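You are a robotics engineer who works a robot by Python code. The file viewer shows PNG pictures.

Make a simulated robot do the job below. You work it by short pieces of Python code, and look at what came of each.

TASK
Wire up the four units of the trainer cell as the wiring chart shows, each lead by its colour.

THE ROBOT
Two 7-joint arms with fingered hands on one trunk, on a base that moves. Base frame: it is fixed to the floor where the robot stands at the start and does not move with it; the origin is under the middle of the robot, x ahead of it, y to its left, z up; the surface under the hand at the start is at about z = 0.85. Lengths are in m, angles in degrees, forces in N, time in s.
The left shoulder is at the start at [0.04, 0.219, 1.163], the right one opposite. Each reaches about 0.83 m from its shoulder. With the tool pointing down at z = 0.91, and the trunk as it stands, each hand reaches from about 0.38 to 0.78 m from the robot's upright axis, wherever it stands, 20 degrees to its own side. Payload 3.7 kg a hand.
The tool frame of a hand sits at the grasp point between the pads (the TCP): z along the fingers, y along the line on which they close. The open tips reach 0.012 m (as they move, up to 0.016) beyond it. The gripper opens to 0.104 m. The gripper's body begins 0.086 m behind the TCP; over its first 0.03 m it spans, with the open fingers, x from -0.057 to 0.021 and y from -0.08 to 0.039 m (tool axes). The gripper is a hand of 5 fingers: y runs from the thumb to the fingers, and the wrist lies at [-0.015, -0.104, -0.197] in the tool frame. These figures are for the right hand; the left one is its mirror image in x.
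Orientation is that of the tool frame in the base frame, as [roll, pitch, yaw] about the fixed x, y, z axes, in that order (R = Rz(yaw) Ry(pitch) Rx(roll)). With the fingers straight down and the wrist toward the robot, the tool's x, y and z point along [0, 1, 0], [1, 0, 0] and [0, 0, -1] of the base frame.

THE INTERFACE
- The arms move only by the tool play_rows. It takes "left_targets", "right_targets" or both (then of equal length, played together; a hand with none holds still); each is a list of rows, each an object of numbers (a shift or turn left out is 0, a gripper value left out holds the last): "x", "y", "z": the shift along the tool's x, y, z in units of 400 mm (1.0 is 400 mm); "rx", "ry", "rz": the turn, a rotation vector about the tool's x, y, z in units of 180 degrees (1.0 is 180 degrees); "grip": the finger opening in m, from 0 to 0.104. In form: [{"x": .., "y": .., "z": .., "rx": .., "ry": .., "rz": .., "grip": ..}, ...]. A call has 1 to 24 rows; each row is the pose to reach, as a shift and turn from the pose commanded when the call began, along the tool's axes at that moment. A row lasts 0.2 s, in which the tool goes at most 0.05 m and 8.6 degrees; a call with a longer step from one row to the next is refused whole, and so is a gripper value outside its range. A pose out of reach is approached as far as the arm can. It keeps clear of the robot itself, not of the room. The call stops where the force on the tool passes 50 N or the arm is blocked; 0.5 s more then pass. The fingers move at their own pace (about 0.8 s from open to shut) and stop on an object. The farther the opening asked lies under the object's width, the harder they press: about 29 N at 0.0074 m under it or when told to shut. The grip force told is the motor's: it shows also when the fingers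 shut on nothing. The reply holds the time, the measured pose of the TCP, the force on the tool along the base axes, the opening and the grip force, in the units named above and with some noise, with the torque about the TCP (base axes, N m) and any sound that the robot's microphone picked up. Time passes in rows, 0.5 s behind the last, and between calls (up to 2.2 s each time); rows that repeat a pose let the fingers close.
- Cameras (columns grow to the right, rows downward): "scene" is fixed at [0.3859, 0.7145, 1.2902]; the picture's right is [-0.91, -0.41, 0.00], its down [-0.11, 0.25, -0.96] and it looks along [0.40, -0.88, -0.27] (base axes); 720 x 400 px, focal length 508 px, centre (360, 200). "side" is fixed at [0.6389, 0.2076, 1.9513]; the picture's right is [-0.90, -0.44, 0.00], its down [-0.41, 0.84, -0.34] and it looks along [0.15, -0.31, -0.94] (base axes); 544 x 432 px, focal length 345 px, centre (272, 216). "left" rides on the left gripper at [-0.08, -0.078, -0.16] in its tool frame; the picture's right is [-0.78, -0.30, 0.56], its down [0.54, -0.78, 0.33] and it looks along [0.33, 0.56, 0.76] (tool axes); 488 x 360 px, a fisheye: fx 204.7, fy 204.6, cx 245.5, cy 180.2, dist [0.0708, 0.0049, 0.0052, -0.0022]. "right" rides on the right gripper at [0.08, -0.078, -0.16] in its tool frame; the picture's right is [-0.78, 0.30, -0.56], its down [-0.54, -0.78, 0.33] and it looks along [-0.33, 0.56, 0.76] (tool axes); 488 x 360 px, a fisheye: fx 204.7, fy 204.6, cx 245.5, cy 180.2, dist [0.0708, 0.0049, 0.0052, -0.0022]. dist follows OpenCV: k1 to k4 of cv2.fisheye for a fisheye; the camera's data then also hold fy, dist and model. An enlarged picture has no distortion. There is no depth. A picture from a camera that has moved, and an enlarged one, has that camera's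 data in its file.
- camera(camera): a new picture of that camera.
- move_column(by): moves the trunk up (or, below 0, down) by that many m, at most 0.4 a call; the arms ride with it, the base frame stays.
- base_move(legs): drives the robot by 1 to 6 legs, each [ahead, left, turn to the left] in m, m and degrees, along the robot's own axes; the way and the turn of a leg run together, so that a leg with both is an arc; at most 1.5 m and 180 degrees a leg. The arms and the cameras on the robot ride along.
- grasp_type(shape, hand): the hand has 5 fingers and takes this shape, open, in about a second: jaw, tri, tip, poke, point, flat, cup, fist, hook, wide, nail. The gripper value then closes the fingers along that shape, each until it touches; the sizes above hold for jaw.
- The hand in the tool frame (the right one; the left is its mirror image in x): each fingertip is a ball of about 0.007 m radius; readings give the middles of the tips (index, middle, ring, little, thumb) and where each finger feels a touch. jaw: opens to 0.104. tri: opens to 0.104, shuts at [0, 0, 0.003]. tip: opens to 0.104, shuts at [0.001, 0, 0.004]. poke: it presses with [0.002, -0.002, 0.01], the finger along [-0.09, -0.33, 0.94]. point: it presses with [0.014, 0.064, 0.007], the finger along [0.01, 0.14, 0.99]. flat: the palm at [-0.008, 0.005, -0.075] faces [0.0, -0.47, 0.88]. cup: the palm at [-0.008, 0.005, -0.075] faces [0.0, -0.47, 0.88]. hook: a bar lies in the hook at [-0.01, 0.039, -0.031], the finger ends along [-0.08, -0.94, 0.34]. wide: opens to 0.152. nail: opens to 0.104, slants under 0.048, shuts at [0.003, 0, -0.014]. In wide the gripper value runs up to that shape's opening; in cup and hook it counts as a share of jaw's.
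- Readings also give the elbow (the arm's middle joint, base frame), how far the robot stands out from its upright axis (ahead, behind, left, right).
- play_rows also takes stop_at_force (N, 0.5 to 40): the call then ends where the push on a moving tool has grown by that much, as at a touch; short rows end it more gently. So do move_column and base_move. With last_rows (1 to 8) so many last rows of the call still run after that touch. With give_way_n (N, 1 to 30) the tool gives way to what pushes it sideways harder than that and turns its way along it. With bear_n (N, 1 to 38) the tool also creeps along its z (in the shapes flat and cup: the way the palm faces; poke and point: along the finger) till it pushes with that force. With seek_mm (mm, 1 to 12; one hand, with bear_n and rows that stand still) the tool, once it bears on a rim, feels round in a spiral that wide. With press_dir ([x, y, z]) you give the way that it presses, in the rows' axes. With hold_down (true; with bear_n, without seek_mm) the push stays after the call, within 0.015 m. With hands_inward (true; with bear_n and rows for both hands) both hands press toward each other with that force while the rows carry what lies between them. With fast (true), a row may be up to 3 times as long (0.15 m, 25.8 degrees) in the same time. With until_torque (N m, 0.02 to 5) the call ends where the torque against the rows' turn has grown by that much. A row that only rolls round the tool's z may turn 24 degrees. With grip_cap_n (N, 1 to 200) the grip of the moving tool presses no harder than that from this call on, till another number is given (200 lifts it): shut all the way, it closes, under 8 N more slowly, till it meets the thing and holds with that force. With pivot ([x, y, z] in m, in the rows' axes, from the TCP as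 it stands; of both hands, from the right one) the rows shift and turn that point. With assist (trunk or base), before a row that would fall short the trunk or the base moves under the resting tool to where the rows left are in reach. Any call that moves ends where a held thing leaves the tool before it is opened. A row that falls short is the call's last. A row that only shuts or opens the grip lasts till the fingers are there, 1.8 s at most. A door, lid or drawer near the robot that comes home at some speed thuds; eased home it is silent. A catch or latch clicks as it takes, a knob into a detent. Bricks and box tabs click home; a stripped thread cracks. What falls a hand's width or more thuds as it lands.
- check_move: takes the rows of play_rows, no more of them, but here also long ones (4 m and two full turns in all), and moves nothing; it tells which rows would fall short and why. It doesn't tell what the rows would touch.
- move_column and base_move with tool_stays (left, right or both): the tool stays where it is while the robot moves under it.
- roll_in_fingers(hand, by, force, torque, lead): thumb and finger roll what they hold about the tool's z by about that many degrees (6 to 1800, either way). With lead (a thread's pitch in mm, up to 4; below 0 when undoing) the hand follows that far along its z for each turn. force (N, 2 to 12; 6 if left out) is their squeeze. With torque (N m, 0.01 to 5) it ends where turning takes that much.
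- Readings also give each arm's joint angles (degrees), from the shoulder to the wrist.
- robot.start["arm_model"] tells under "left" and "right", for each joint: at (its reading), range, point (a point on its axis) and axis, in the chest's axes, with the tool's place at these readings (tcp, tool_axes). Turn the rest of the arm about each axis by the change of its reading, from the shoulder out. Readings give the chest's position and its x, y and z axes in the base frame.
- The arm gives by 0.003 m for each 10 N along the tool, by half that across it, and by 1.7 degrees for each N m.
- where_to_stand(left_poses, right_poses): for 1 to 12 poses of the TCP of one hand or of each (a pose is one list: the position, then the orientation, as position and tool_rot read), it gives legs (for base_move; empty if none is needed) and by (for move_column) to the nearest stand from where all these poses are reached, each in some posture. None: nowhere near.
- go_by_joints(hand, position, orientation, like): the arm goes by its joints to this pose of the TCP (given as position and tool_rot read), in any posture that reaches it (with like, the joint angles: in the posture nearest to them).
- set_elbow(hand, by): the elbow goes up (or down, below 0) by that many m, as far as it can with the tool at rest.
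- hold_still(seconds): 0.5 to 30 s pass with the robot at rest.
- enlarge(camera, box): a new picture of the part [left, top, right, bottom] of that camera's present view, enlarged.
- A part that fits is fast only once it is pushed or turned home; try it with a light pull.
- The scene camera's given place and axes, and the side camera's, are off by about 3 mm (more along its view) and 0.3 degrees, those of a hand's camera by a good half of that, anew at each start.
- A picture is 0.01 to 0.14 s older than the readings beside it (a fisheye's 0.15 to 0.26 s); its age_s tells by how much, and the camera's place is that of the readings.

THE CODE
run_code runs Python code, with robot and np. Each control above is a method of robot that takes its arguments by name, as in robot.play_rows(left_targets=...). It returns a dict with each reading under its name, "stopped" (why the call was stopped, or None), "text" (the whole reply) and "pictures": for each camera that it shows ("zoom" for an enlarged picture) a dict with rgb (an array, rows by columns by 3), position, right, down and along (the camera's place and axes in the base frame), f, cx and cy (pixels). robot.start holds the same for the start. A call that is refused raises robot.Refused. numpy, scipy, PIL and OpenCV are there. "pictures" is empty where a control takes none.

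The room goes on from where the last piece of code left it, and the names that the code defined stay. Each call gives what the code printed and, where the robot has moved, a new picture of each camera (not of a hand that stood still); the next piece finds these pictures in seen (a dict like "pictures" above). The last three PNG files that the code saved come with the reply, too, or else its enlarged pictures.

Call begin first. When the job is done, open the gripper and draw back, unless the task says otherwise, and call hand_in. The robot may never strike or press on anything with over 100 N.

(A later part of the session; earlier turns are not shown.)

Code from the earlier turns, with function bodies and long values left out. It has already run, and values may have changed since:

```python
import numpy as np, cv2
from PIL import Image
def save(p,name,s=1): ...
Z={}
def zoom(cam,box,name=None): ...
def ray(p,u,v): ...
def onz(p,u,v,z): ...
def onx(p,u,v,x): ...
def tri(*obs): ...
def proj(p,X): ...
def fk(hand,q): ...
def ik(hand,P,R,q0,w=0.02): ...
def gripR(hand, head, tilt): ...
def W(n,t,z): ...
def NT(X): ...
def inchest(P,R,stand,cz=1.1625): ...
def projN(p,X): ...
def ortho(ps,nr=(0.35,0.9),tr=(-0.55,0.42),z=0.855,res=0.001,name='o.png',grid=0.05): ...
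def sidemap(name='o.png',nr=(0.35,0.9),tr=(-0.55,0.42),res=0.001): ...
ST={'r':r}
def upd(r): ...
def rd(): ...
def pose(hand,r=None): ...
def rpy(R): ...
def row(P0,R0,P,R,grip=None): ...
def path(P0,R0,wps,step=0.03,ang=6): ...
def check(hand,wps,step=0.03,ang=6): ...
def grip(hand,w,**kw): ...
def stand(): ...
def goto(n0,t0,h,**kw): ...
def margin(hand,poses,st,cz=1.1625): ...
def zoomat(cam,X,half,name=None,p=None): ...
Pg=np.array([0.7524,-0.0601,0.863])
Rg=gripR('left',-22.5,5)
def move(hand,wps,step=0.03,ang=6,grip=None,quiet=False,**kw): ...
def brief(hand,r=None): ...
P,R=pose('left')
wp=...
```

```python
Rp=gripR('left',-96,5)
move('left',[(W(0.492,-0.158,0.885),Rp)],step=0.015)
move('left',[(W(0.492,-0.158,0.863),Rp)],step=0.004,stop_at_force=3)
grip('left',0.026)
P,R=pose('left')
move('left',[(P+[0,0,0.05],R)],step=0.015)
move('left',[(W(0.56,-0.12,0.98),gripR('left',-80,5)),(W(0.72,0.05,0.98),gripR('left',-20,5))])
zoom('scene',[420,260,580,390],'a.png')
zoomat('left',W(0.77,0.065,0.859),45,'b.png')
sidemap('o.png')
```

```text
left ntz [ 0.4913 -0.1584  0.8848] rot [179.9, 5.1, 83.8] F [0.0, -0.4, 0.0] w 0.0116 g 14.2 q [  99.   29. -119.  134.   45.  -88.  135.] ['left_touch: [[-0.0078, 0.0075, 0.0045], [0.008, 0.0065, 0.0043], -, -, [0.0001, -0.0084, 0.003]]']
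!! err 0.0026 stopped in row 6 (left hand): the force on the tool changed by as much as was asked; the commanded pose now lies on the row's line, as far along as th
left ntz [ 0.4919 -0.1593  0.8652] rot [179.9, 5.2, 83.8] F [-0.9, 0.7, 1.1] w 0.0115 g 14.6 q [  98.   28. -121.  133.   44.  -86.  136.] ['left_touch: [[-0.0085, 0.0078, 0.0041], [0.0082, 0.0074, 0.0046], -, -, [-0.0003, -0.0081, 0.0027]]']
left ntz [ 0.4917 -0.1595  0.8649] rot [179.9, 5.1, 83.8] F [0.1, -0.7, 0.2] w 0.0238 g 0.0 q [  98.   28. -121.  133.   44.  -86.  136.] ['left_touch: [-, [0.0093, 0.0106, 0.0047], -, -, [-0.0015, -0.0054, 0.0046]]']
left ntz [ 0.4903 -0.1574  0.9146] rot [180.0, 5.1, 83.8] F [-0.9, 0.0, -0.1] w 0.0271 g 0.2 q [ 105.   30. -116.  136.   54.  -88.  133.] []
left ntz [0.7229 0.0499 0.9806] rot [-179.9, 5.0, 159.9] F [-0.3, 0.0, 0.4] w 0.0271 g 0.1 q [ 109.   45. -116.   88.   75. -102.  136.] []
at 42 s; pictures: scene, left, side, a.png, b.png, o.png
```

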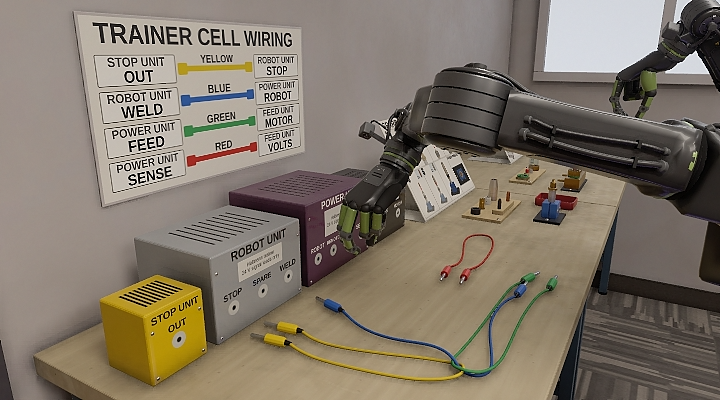

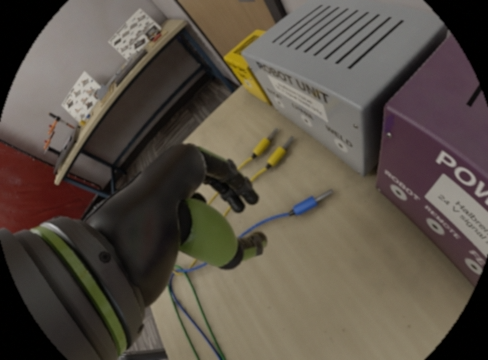

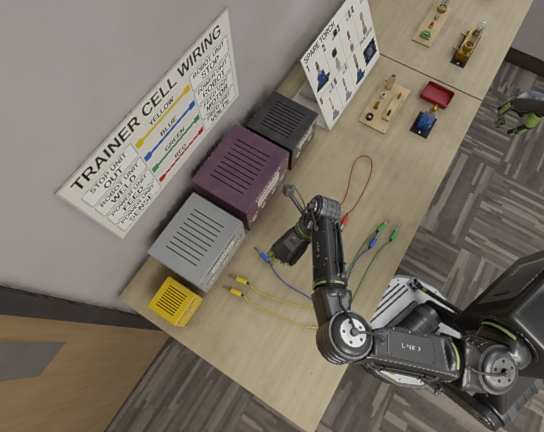

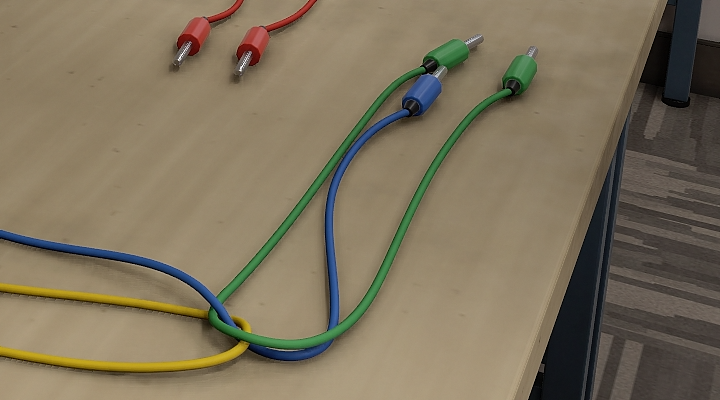

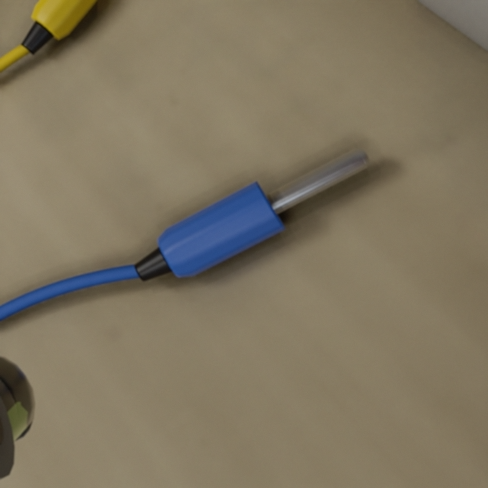

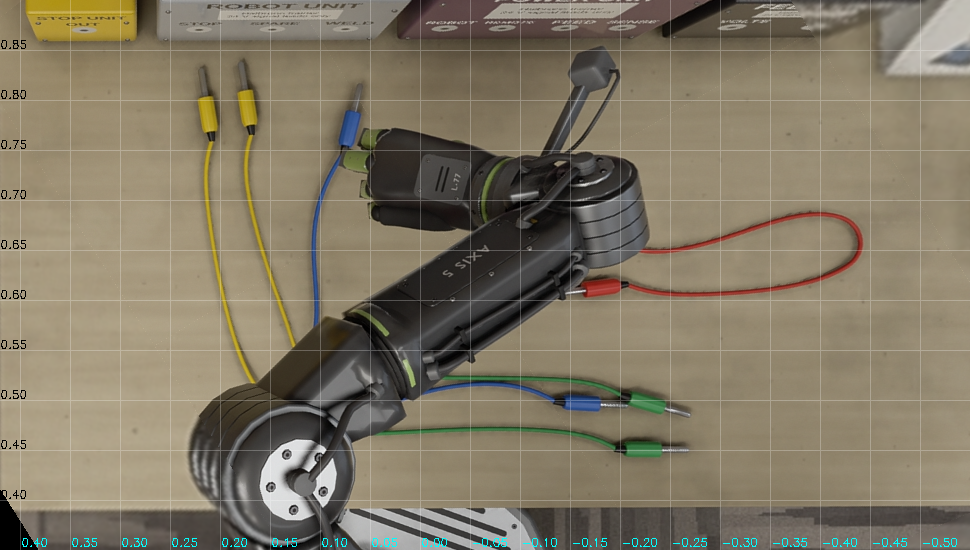

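```python
def plugpose(p,tip,tail,z=0.859):
    A=onz(p,*tip,z);B=onz(p,*tail,z);a=(A-B)/np.linalg.norm(A-B)
    c=(A+B)/2-a*0.0105   # body centre
    h=np.degrees(np.arctan2(a[1],a[0]));print('len %.4f'%np.linalg.norm(A-B),'centre ntz',NT(c),'head %.1f'%h);return c,h
c,h=plugpose(Z['b.png'],(365,158),(139,272))
for st in [(0.1,-0.12,-20),(0.0,-0.12,-20),(-0.05,-0.12,-20)]:
    print(st)
    for z,tl,hd in [(1.1,15,-35),(1.2,35,-45),(1.3,50,-50),(1.4,65,-55),(1.5,80,-60),(1.58,90,-60)]:
        print(z,margin('left',[(W(0.52,0.11,z),gripR('left',hd,tl)),(W(0.52,0.11,z),gripR('left',hd-25,tl))],st))
```

```text
len 0.0727 centre ntz [0.7682 0.0677 0.859 ] head -20.8
(0.1, -0.12, -20)
1.1 [(np.float64(0.01), 0, array([ 158.,   73., -129.,  142.,   87., -115.,  141.])), (np.float64(0.18), 0, array([  92.,   90.,  -55.,  144.,   79., -111.,  106.]))]
1.2 [(np.float64(0.07), 0, array([ 170.,   84., -115.,  141.,   86., -115.,  126.])), (np.float64(0.0), 8, array([ 68., 115., -24., 136.,  99., -76.,  91.]))]
1.3 [(np.float64(0.01), 0, array([ 137.,   83.,  -65.,  131.,   86., -115.,  119.])), (np.float64(0.0), 21, array([ 71., 111., -15., 122., 109., -76.,  86.]))]
1.4 [(np.float64(0.0), 5, array([ 137.,   78.,  -56.,  120.,   84., -109.,  116.])), (np.float64(0.0), 21, array([116.,  85., -39., 108., 101., -94.,  92.]))]
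1.5 [(np.float64(0.0), 13, array([ 139.,   72.,  -51.,  107.,   79., -101.,  115.])), (np.float64(0.0), 25, array([127.,  75., -42.,  94., 100., -90.,  95.]))]
1.58 [(np.float64(0.0), 16, array([142.,  63., -50.,  96.,  71., -99., 116.])), (np.float64(0.0), 26, array([134.,  66., -42.,  83.,  94., -89., 100.]))]
(0.0, -0.12, -20)
1.1 [(np.float64(0.0), 2, array([ 127.,   71., -106.,  123.,   71., -113.,  127.])), (np.float64(0.0), 13, array([ 108.,   82.,  -82.,  126.,   68., -101.,   97.]))]
1.2 [(np.float64(0.0), 7, array([ 121.,   81.,  -80.,  126.,   69., -107.,  116.])), (np.float64(0.0), 23, array([ 73.,  90., -31., 121.,  81., -88.,  86.]))]
1.3 [(np.float64(0.0), 13, array([ 123.,   80.,  -67.,  119.,   72., -102.,  111.])), (np.float64(0.0), 29, array([103.,  86., -48., 109.,  90., -86.,  83.]))]
1.4 [(np.float64(0.0), 19, array([126.,  76., -59., 109.,  73., -95., 108.])), (np.float64(0.0), 30, array([114.,  79., -49.,  95.,  95., -84.,  82.]))]
1.5 [(np.float64(0.0), 26, array([127.,  70., -52.,  97.,  72., -88., 107.])), (np.float64(0.0), 32, array([121.,  70., -45.,  80.,  97., -82.,  83.]))]
1.58 [(np.float64(0.0), 28, array([130.,  61., -48.,  87.,  65., -86., 108.])), (np.float64(0.0), 33, array([127.,  60., -42.,  69.,  90., -82.,  86.]))]
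(-0.05, -0.12, -20)
1.1 [(np.float64(0.0), 7, array([ 123.,   68., -106.,  112.,   67., -108.,  121.])), (np.float64(0.0), 18, array([108.,  78., -86., 116.,  65., -96.,  93.]))]
1.2 [(np.float64(0.0), 13, array([ 119.,   77.,  -83.,  117.,   65., -101.,  112.])), (np.float64(0.0), 30, array([101.,  84., -62., 111.,  77., -85.,  82.]))]
1.3 [(np.float64(0.0), 19, array([120.,  77., -70., 112.,  67., -96., 108.])), (np.float64(0.0), 33, array([107.,  82., -57., 100.,  87., -82.,  78.]))]
1.4 [(np.float64(0.0), 25, array([122.,  74., -61., 102.,  69., -89., 105.])), (np.float64(0.0), 34, array([114.,  75., -53.,  87.,  93., -80.,  76.]))]
1.5 [(np.float64(0.0), 32, array([123.,  67., -52.,  90.,  69., -83., 103.])), (np.float64(0.0), 35, array([119.,  65., -46.,  70.,  95., -80.,  76.]))]
1.58 [(np.float64(0.0), 33, array([126.,  58., -46.,  79.,  62., -81., 103.])), (np.float64(0.0), 35, array([126.,  55., -41.,  58.,  88., -79.,  78.]))]
at 42 s; pictures: none, as the robot has not moved
```

```python
def down(hand,c,h,tilt=5,w=0.028,back=0.0):
    R=gripR(hand,h,tilt);a=np.array([np.cos(np.radians(h)),np.sin(np.radians(h)),0])
    Pg=np.array([c[0],c[1],0.863])-a*(back+0.0035*np.sin(np.radians(tilt)))
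    move(hand,[(Pg+[0,0,0.06],R),(Pg+[0,0,0.025],R)],step=0.02,grip=w,quiet=True)
    r=move(hand,[(Pg+[0,0,-0.004],R)],step=0.003,stop_at_force=3)
    return pose(hand)[0][2]
def close(hand,cap=20,lift=0.04,w=0.008):
    P,R=pose(hand)
    grip(hand,w,grip_cap_n=cap)
    move(hand,[(P+[0,0,lift],R)],step=0.008)
zz=down('left',c,h)
if zz<0.8645:
    close('left')
    move('left',[(W(0.68,0.09,1.02),gripR('left',-35,10)),(W(0.60,0.10,1.08),gripR('left',-50,15))],step=0.02,ang=5)
zoom('scene',[420,260,580,390],'a.png')
```

```text
!! err 0.0031 stopped in row 11 (left hand): the force on the tool changed by as much as was asked; the commanded pose now lies on the row's line, as far along as t
left ntz [0.7698 0.0675 0.8614] rot [179.9, 4.7, 159.3] F [-0.2, -0.6, 1.1] w 0.0296 g 0.1 q [  95.   40. -119.   72.   70.  -87.  133.] ['left_touch: [-, [0.0114, 0.0197, 0.0111], -, -, -]']
left ntz [0.7696 0.0672 0.8614] rot [179.9, 5.0, 159.5] F [-0.8, 1.3, 1.3] w 0.015 g 20.0 q [  95.   40. -119.   72.   70.  -87.  133.] ['left_touch: [[-0.0086, 0.0084, 0.0038], [0.0076, 0.0089, 0.0032], -, -, [-0.0011, -0.007, 0.0029]]']
left ntz [0.7687 0.0676 0.9017] rot [-179.9, 5.0, 159.0] F [0.1, -0.4, 0.5] w 0.0145 g 20.3 q [  99.   42. -117.   74.   70.  -91.  131.] ['left_touch: [[-0.0092, 0.009, 0.0036], [0.008, 0.0089, 0.0034], -, -, [-0.0006, -0.0074, 0.0034]]']
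left ntz [0.6004 0.1001 1.0804] rot [179.8, 14.6, 129.8] F [0.6, 0.2, -0.1] w 0.0145 g 19.6 q [ 131.   78. -108.  130.   70. -105.  114.] ['left_touch: [[-0.0089, 0.009, 0.0045], [0.0074, 0.0097, 0.0031], -, -, [-0.0003, -0.0069, 0.0031]]']
at 53 s; pictures: scene, left, side, a.png
```

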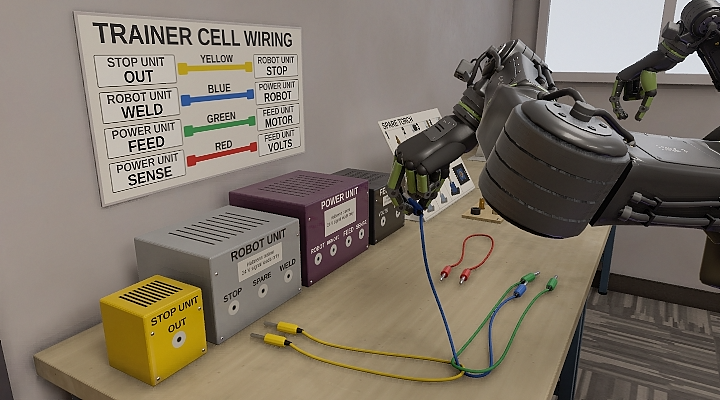

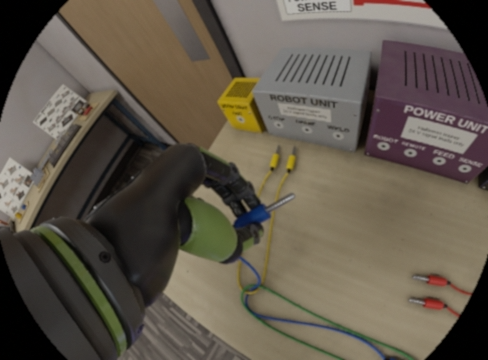

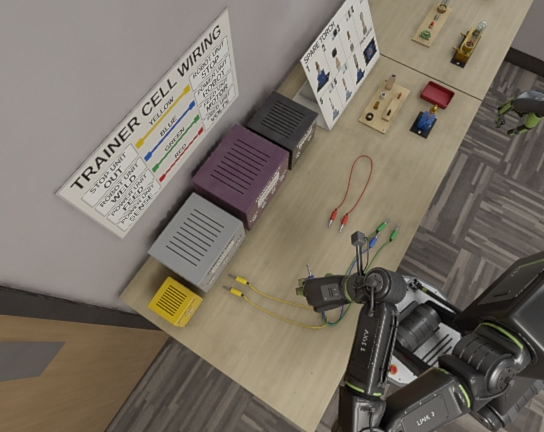

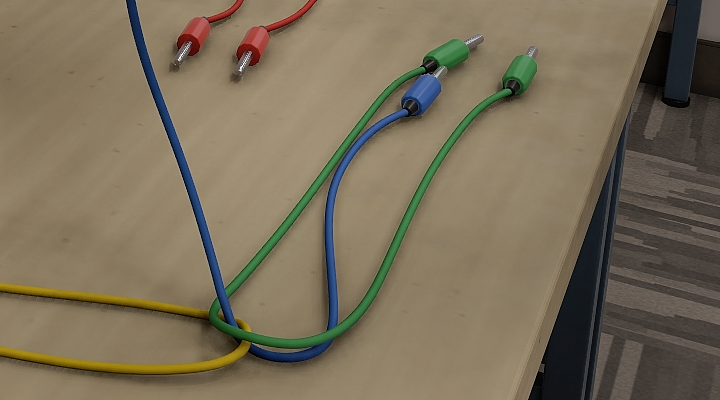

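```python
goto(0.03,-0.122,-19.55)
goto(-0.02,-0.122,-19.55,tool_stays='left')
brief('left')
move('left',[(W(0.52,0.10,1.13),gripR('left',-65,28)),(W(0.515,0.10,1.22),gripR('left',-72,45))],step=0.01,ang=4)
zoom('scene',[420,260,580,390],'a.png')
```

```text
stand [  0.0306  -0.122  -19.65  ] None
stand [ -0.0195  -0.1221 -20.05  ] None
left ntz [0.5291 0.1003 1.0808] rot [179.9, 14.5, 129.8] F [0.0, -0.1, 0.8] w 0.0149 g 20.6 q [ 127.   74. -108.  120.   67. -100.  110.] ['left_touch: [[-0.0084, 0.0088, 0.0033], [0.0092, 0.0072, 0.0027], -, -, [-0.0014, -0.007, 0.0029]]']
left ntz [0.5164 0.1004 1.2202] rot [-179.7, 45.0, 108.5] F [-0.4, -0.4, -0.2] w 0.0149 g 20.0 q [135.  90. -92. 117.  84. -79.  87.] ['left_touch: [[-0.0072, 0.008, 0.0037], [0.0092, 0.0093, 0.0026], -, -, [-0.0001, -0.0065, 0.0032]]']
at 60 s; pictures: scene, right, left, side, a.png
```

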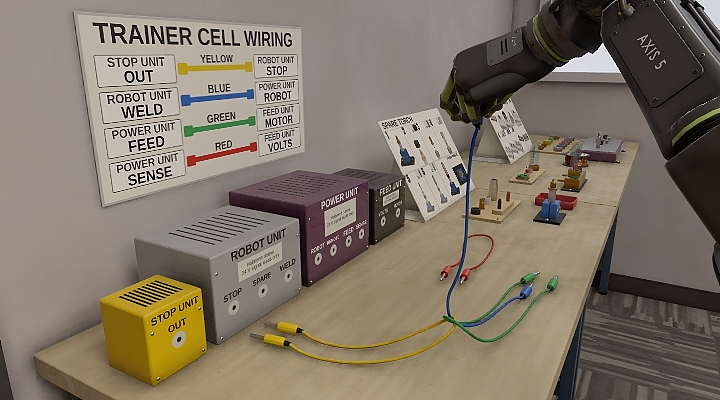

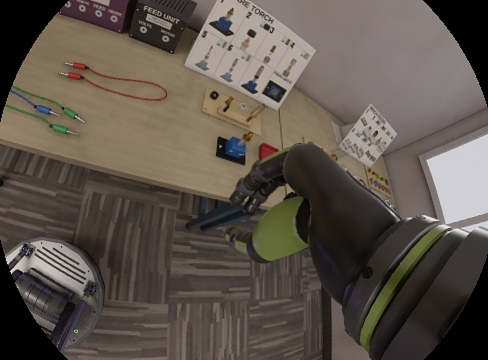

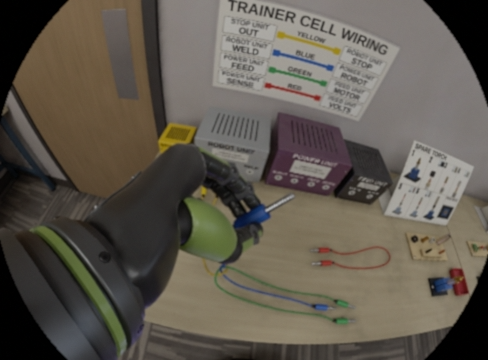

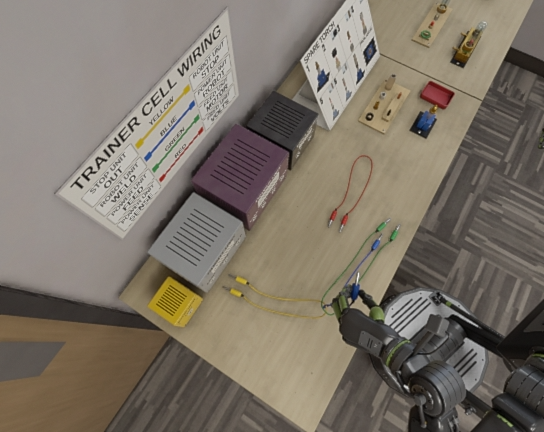

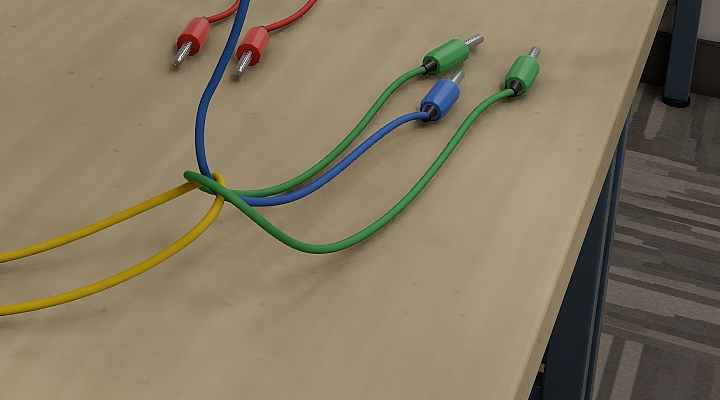

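```python
move('left',[(W(0.515,0.10,1.33),gripR('left',-75,62))],step=0.008,ang=4)
zoom('scene',[400,200,600,370],'a.png')
zoomat('right',W(0.52,0.05,0.93),45,'b.png')
```

```text
left ntz [0.5151 0.0971 1.33  ] rot [179.9, 61.8, 104.8] F [0.6, -0.2, -0.7] w 0.0149 g 20.7 q [138.  87. -84. 106.  93. -74.  87.] ['left_touch: [[-0.0074, 0.0089, 0.0037], [0.0093, 0.0092, 0.003], -, -, [0.0001, -0.0076, 0.0026]]']
at 64 s; pictures: scene, left, side, a.png, b.png
```

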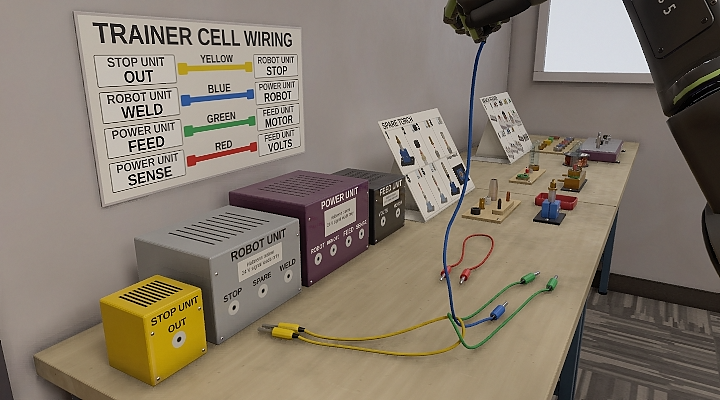

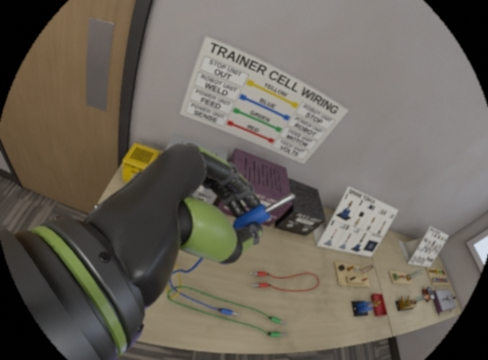

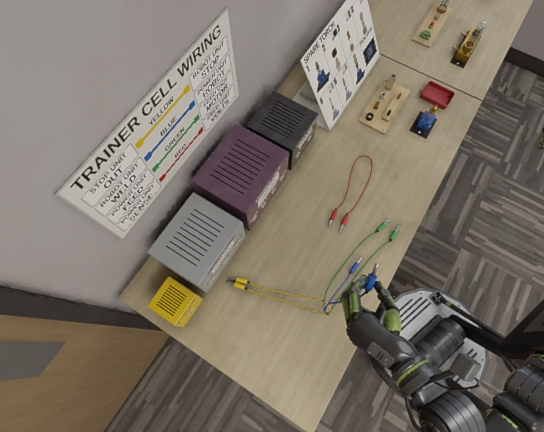

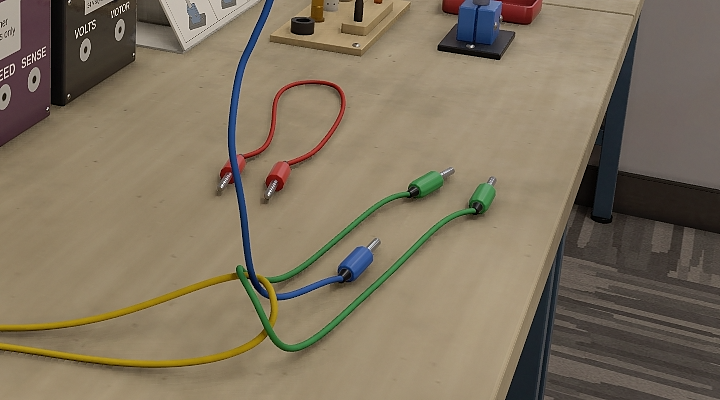

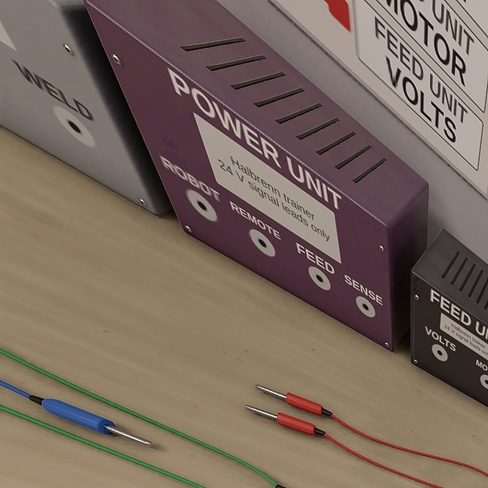

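```python
move('left',[(W(0.515,0.10,1.44),gripR('left',-75,75))],step=0.008,ang=4)
zoom('scene',[400,250,560,370],'a.png')
move('left',[(W(0.515,0.10,1.52),gripR('left',-75,85))],step=0.008,ang=4)
zoom('scene',[400,250,560,370],'b.png')
```

```text
left ntz [0.516  0.102  1.4394] rot [-179.7, 75.0, 105.0] F [-0.2, 0.3, -0.4] w 0.0149 g 20.2 q [143.  79. -81.  94.  95. -72.  91.] ['left_touch: [[-0.0076, 0.0086, 0.0034], [0.0094, 0.0092, 0.0024], -, -, [0.0002, -0.007, 0.0036]]']
left ntz [0.5139 0.0992 1.5199] rot [176.8, 84.9, 101.7] F [-0.1, -0.1, -0.6] w 0.0149 g 19.9 q [148.  71. -81.  84.  95. -68.  95.] ['left_touch: [[-0.0076, 0.0093, 0.0039], [0.009, 0.0093, 0.003], -, -, [0.0003, -0.0075, 0.0031]]']
at 70 s; pictures: scene, left, side, a.png, b.png
```

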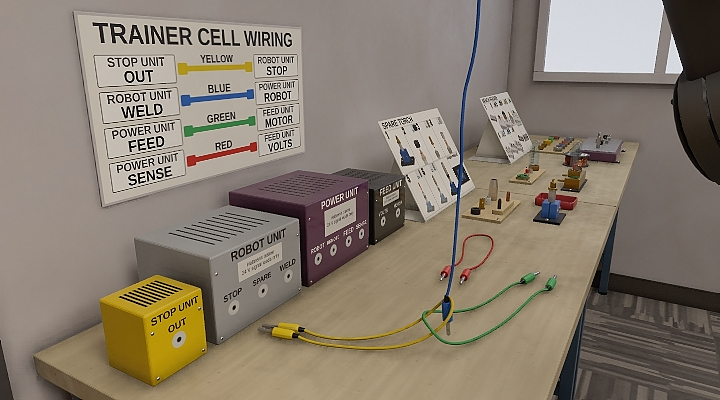

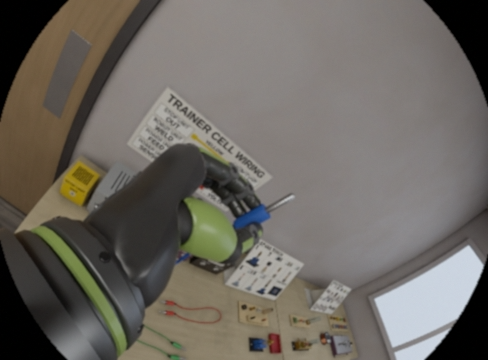

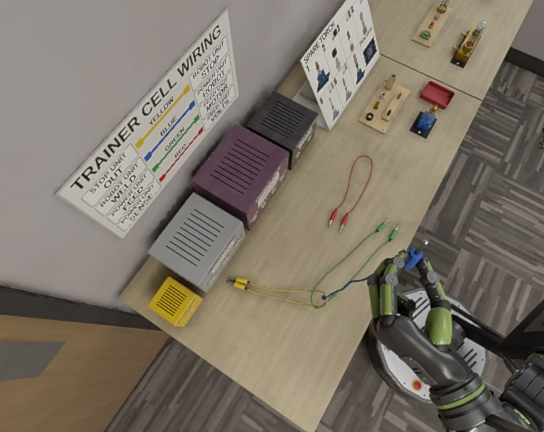

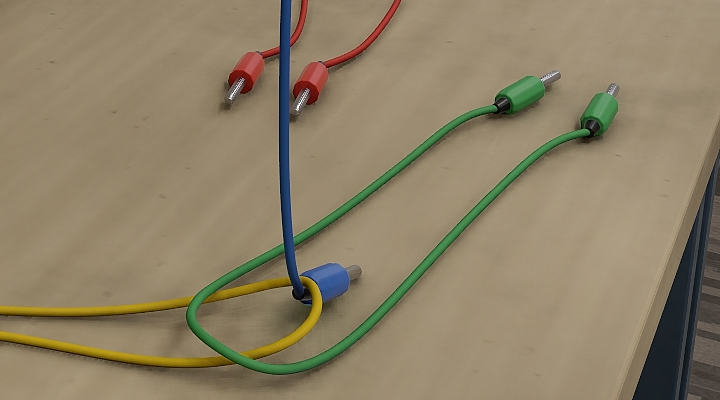

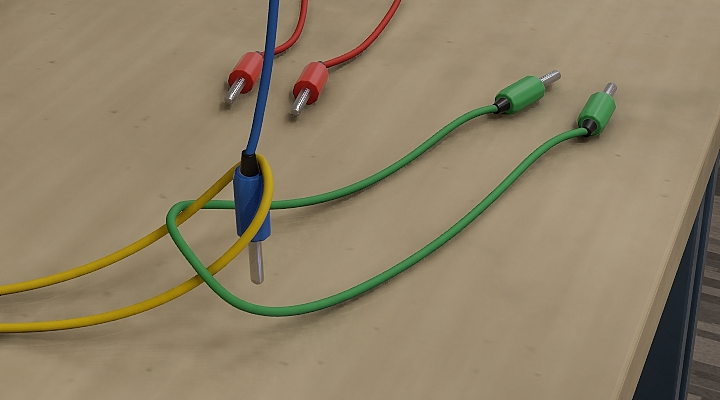

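```python
move('left',[(W(0.565,0.125,1.535),gripR('left',-75,85))],step=0.006,ang=4)
zoom('scene',[380,230,560,370],'a.png')
```

```text
left ntz [0.566  0.1268 1.5354] rot [-175.4, 85.6, 109.9] F [0.2, 0.7, -0.6] w 0.0149 g 20.1 q [146.  66. -84.  68.  99. -66.  84.] ['left_touch: [[-0.0081, 0.009, 0.0045], [0.0092, 0.0086, 0.0027], -, -, [-0.0005, -0.0067, 0.003]]']
at 74 s; pictures: scene, left, side, a.png
```

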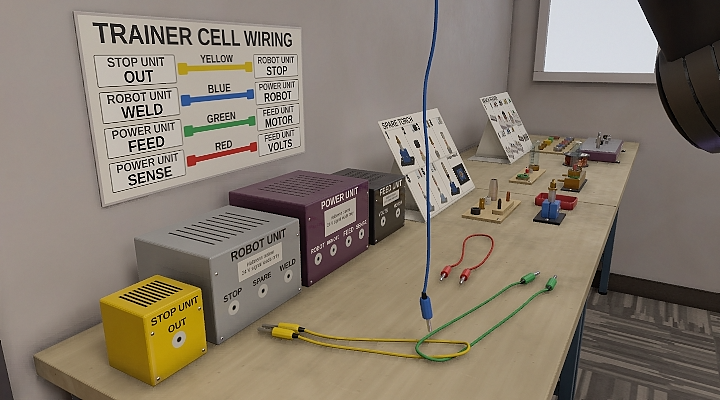

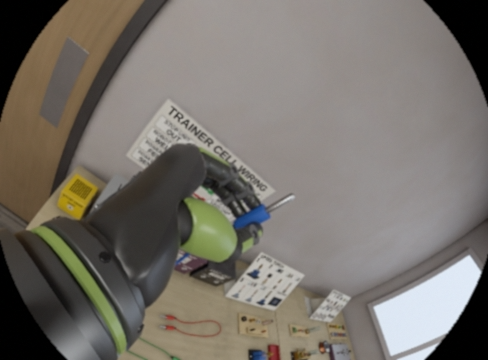

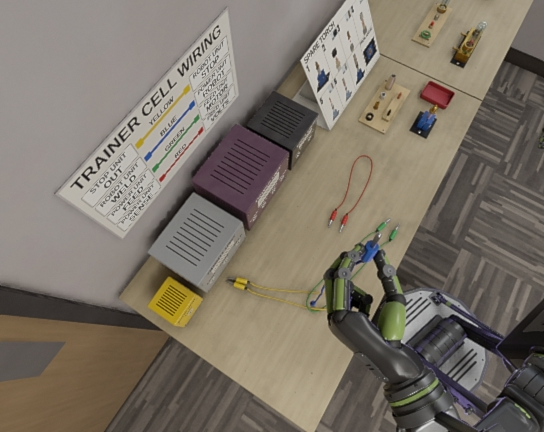

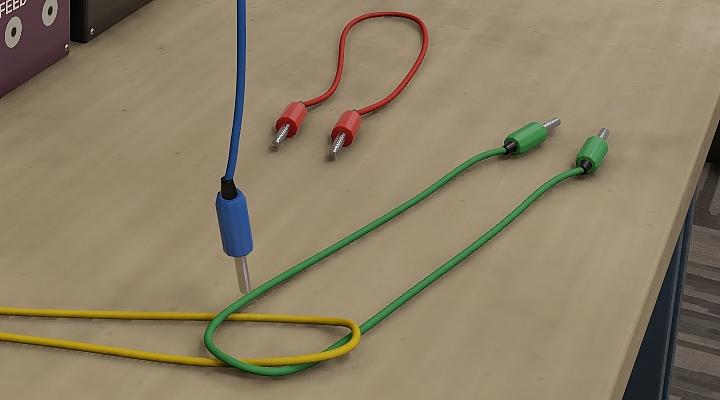

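```python
move('left',[(W(0.565,0.125,1.56),gripR('left',-70,85))],step=0.008)
goto(0.11,-0.17,-20)
brief('left')
wp=[(W(0.775,-0.03,1.545),gripR('left',-55,85))]
wp2=[(W(0.765,-0.03,1.52),gripR('left',-55,85)),(W(0.73,-0.03,1.48),gripR('left',-55,80)),(W(0.68,-0.025,1.42),gripR('left',-55,72))]
check('left',wp+wp2)
move('left',wp,step=0.008,ang=3)
robot.hold_still(seconds=2)
zoom('scene',[280,200,500,370],'a.png')
```

```text
left ntz [0.5643 0.1254 1.5596] rot [-179.0, 84.9, 110.8] F [-0.2, -0.1, 0.5] w 0.0149 g 19.6 q [149.  62. -84.  65.  94. -68.  87.] ['left_touch: [[-0.0085, 0.0088, 0.0041], [0.0093, 0.0089, 0.0035], -, -, [-0.001, -0.0067, 0.0031]]']
stand [  0.1121  -0.1666 -19.65  ] None
left ntz [0.6955 0.0771 1.5592] rot [179.1, 84.7, 108.9] F [-1.2, 0.2, -0.8] w 0.0149 g 19.5 q [149.  62. -84.  65.  93. -68.  87.] ['left_touch: [[-0.0085, 0.009, 0.004], [0.0087, 0.0087, 0.0025], -, -, [0.0, -0.007, 0.0032]]']
every row is in reach
left fingertips at the last pose, as now bent (base frame): [[0.686, -0.096, 1.427], [0.683, -0.092, 1.411], [0.628, -0.043, 1.417], [0.622, -0.038, 1.407], [0.664, -0.107, 1.42]]
left ntz [ 0.7734 -0.0312  1.5454] rot [179.1, 85.0, 123.8] F [0.6, -0.7, 0.0] w 0.0149 g 20.2 q [143.  49. -92.  70.  69. -61. 117.] ['left_touch: [[-0.0076, 0.0092, 0.004], [0.009, 0.0103, 0.0034], -, -, [0.0001, -0.0074, 0.0028]]']
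at 85 s; pictures: scene, right, left, side, a.png
```

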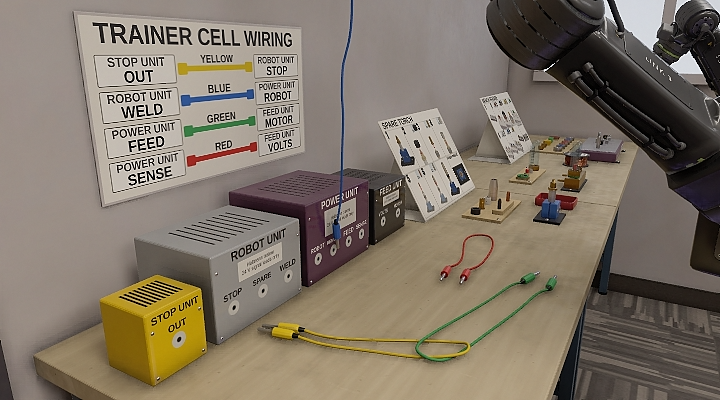

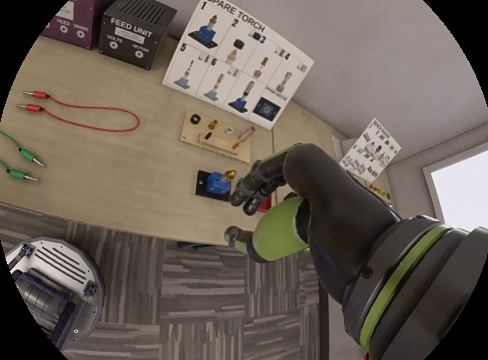

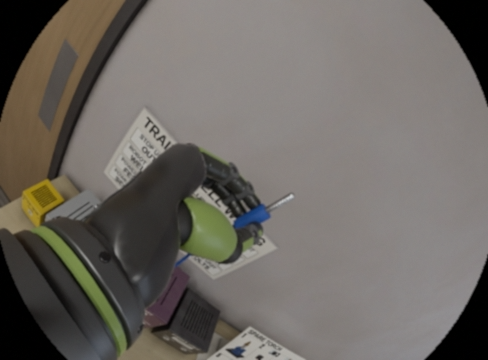

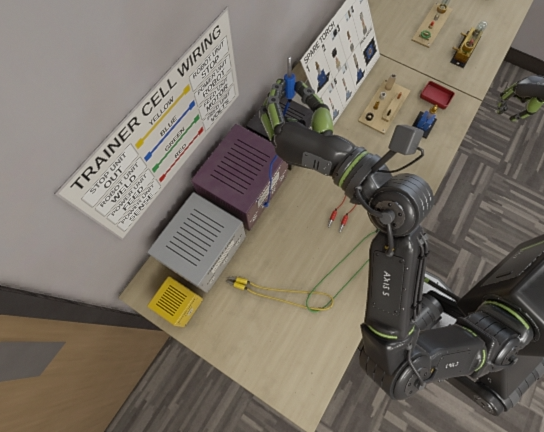

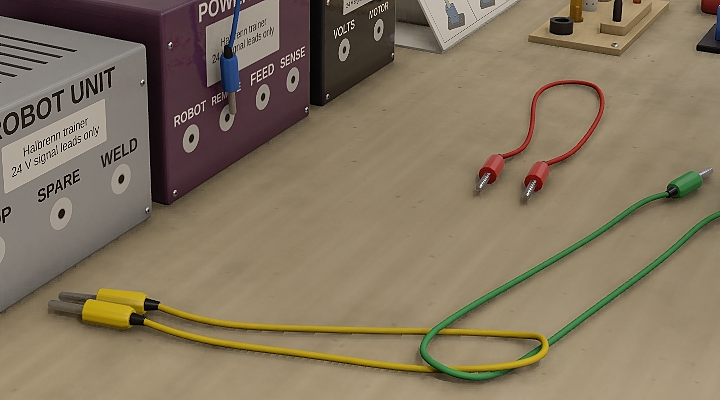

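```python
print(tri((seen['scene'],337,233),(seen['side'],266,204)),NT(tri((seen['scene'],337,233),(seen['side'],266,204))[0]))
ims=[]
for i in range(6):
    rd();ims.append(robot.camera(camera='scene')['pictures']['scene']['rgb'][150:330,260:440])
Image.fromarray(np.hstack(ims).astype(np.uint8)).save('a.png')
```

```text
(array([ 0.8334, -0.1528,  0.9426]), [0.0032, 0.0032]) [ 0.845  -0.0611  0.9426]
at 91 s; pictures: scene, side, a.png
```

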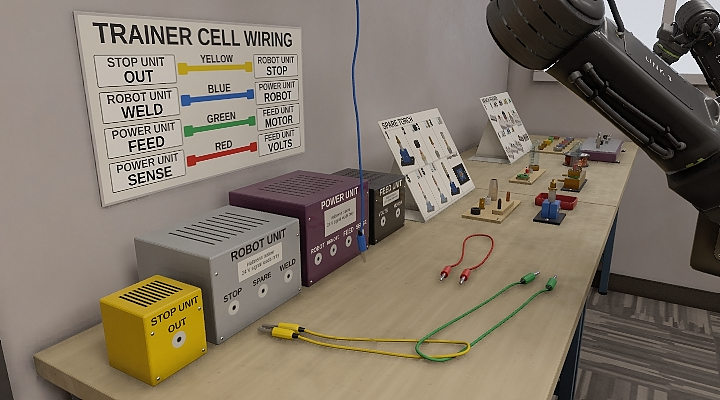

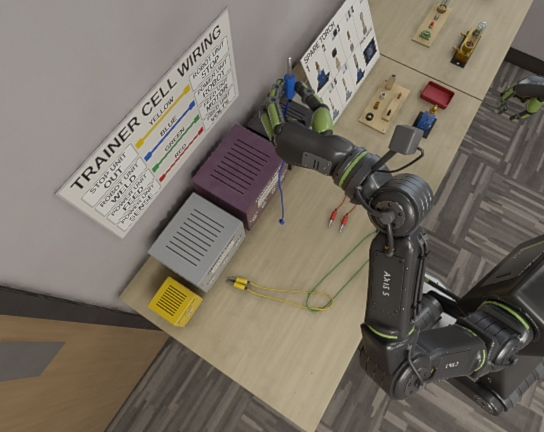

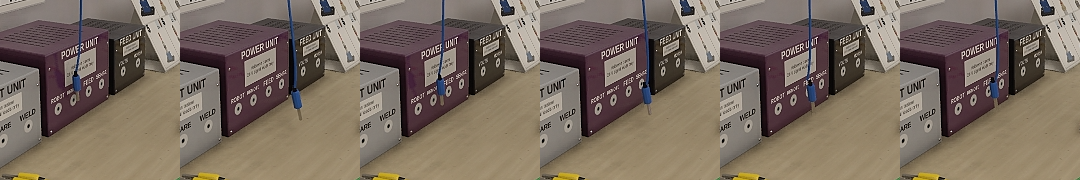

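```python
move('left',[(W(0.765,-0.03,1.492),gripR('left',-55,85))],step=0.008,ang=3)
robot.hold_still(seconds=3)
zoom('scene',[280,200,500,370],'a.png')
move('left',[(W(0.73,-0.03,1.46),gripR('left',-55,80)),(W(0.68,-0.025,1.40),gripR('left',-55,72))],step=0.008,ang=3)
zoom('scene',[280,200,500,370],'b.png')
```

```text
left ntz [ 0.7639 -0.0285  1.4924] rot [-178.8, 85.1, 126.5] F [0.6, 0.1, -0.6] w 0.0148 g 20.5 q [141.  57. -95.  85.  64. -60. 126.] ['left_touch: [[-0.0076, 0.0085, 0.0041], [0.0085, 0.0081, 0.0031], -, -, [-0.0002, -0.0066, 0.0035]]']
left ntz [ 0.6814 -0.0248  1.4003] rot [179.5, 71.7, 124.7] F [-0.1, 0.6, -1.2] w 0.0148 g 19.7 q [146.  68. -95. 108.  68. -77. 126.] ['left_touch: [[-0.0069, 0.0084, 0.0042], [0.0091, 0.0081, 0.0023], -, -, [0.0005, -0.0068, 0.0028]]']
at 102 s; pictures: scene, left, side, a.png, b.png
```

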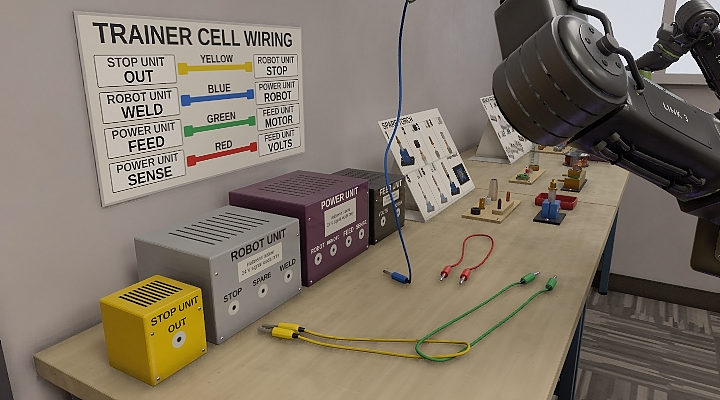

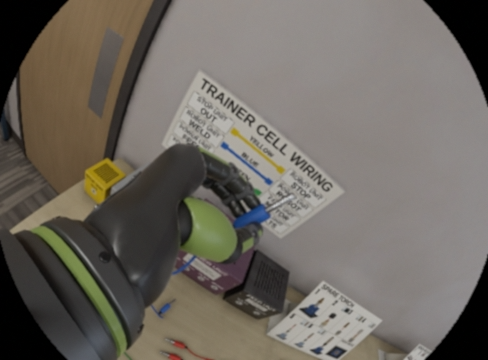

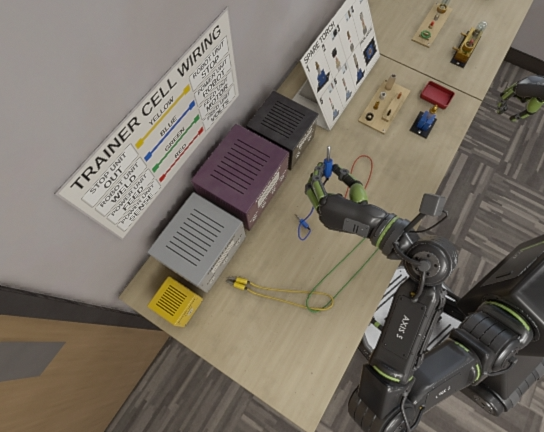

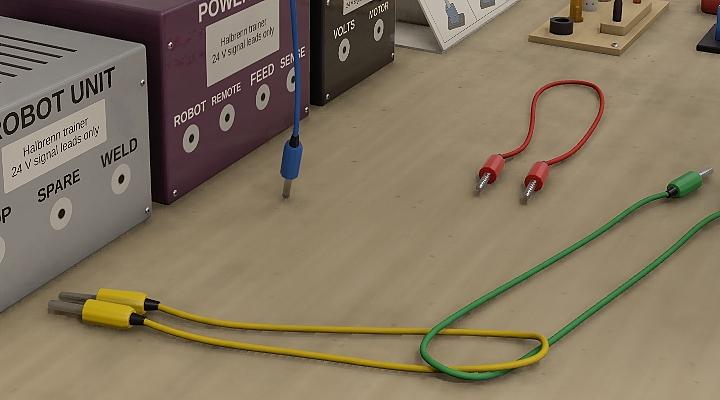

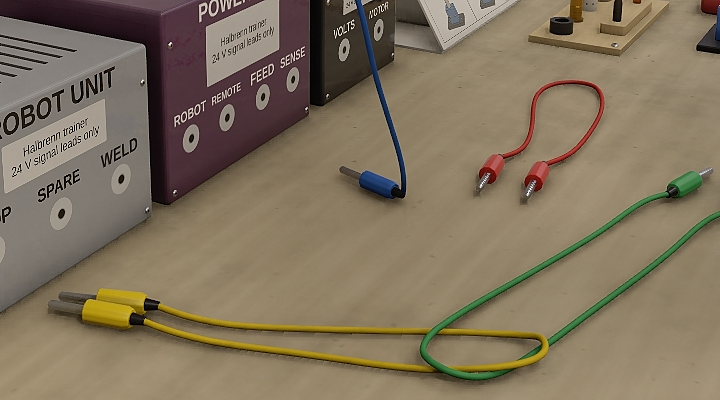

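```python
wp=[(W(0.60,-0.02,1.29),gripR('left',-65,55)),(W(0.58,0.0,1.17),gripR('left',-65,35)),(W(0.62,0.025,1.07),gripR('left',-50,15)),(W(0.70,0.04,0.98),gripR('left',-25,5)),(W(0.755,0.045,0.91),gripR('left',-12,5))]
check('left',wp)
move('left',wp[:2],step=0.012,ang=3)
zoom('scene',[280,200,500,370],'a.png')
move('left',wp[2:],step=0.012,ang=3)
zoom('scene',[280,200,500,370],'b.png')
```

```text
every row is in reach
left fingertips at the last pose, as now bent (base frame): [[0.767, -0.029, 0.907], [0.751, -0.026, 0.905], [0.726, -0.037, 0.973], [0.713, -0.037, 0.976], [0.754, -0.051, 0.908]]
left ntz [ 0.5799 -0.0019  1.1683] rot [-179.9, 35.3, 114.6] F [-0.3, -0.6, -0.2] w 0.0148 g 20.3 q [137.  84. -94. 136.  79. -94. 110.] ['left_touch: [[-0.0086, 0.008, 0.0032], [0.0089, 0.0085, 0.0025], -, -, [0.0002, -0.0074, 0.0031]]']
left ntz [0.7564 0.0432 0.9109] rot [179.9, 4.9, 168.0] F [-0.6, 0.0, -0.4] w 0.0148 g 20.0 q [  99.   45. -115.   78.   71.  -98.  138.] ['left_touch: [[-0.0074, 0.0087, 0.0039], [0.0097, 0.009, 0.0027], -, -, [0.0004, -0.0081, 0.0031]]']
at 116 s; pictures: scene, left, side, a.png, b.png
```

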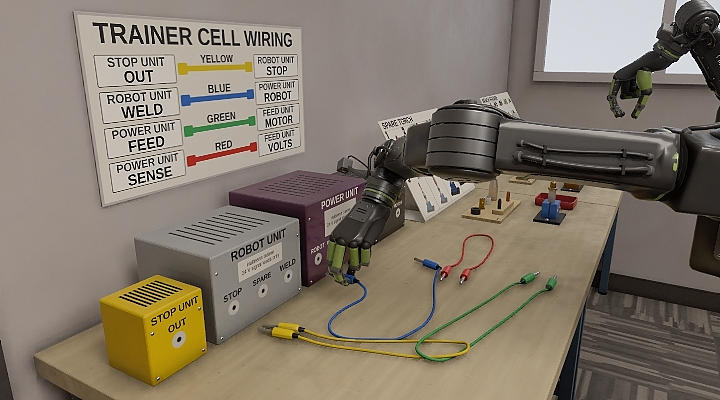

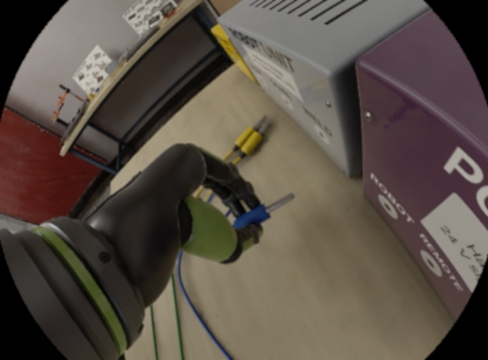

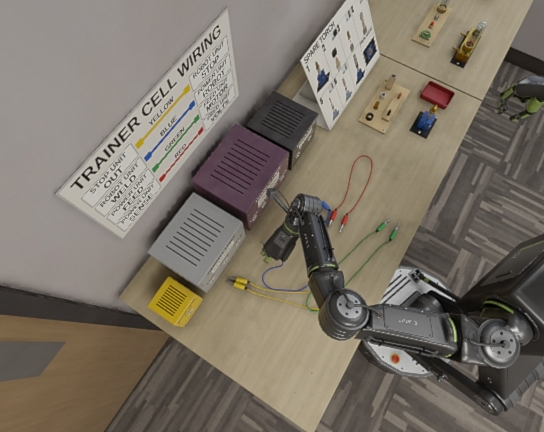

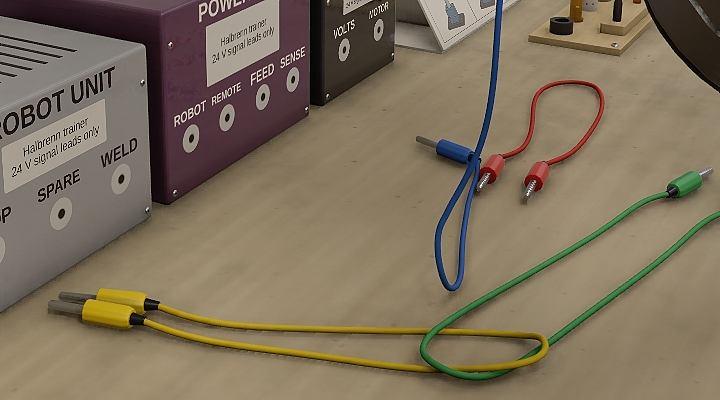

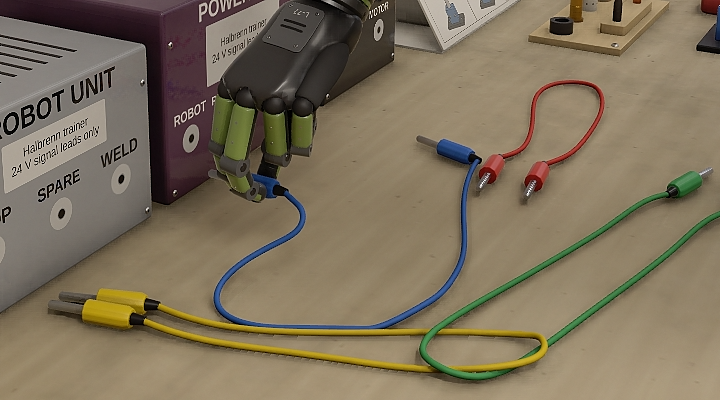

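```python
def put(hand,n,t,h,tilt=5,w=0.028):
    R=gripR(hand,h,tilt)
    move(hand,[(W(n,t,0.88),R)],step=0.012,quiet=True)
    move(hand,[(W(n,t,0.859),R)],step=0.003,stop_at_force=2.5)
    P,R=pose(hand)
    grip(hand,w)
    move(hand,[(P+[0,0,0.06],R)],step=0.015)
put('left',0.76,0.02,-8)
move('left',[(W(0.68,0.05,1.0),gripR('left',-15,5))])
goto(0.13,0.03,-20)
move('left',[(W(0.74,0.2,0.97),gripR('left',-5,5))])
zoomat('left',W(0.78,0.19,0.859),45,'b.png')
sidemap('o.png')
```

```text
!! err 0.0045 stopped in row 7 (left hand): the force on the tool changed by as much as was asked; the commanded pose now lies on the row's line, as far along as th
left ntz [0.7605 0.0179 0.863 ] rot [-179.9, 4.9, 171.9] F [-0.2, 0.5, 2.0] w 0.0148 g 20.4 q [  92.   39. -113.   70.   72.  -96.  142.] ['left_touch: [[-0.0076, 0.0089, 0.004], [0.0094, 0.0093, 0.0034], -, -, [0.0002, -0.0072, 0.0028]]']
left ntz [0.7605 0.0182 0.8629] rot [-179.9, 4.9, 171.9] F [-0.7, 0.5, 0.3] w 0.0285 g 0.1 q [  92.   39. -113.   70.   72.  -96.  142.] ['left_touch: [-, [0.0125, 0.0198, 0.0114], -, -, -]']
left ntz [0.7588 0.0196 0.9235] rot [-179.8, 4.9, 171.9] F [0.5, -0.1, -0.1] w 0.0293 g 0.0 q [  98.   41. -111.   73.   73. -102.  140.] []
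left ntz [0.6795 0.0494 1.0008] rot [-179.9, 5.1, 165.4] F [0.5, -0.1, -0.3] w 0.0293 g 0.0 q [ 114.   55. -114.  101.   76. -110.  142.] []
stand [  0.1255   0.0278 -19.75  ] None
left ntz [0.7403 0.1987 0.9711] rot [180.0, 4.8, 174.8] F [-0.3, 0.2, -0.3] w 0.0293 g 0.1 q [ 106.   42. -112.   82.   80. -109.  147.] []
at 127 s; pictures: scene, right, left, side, b.png, o.png
```

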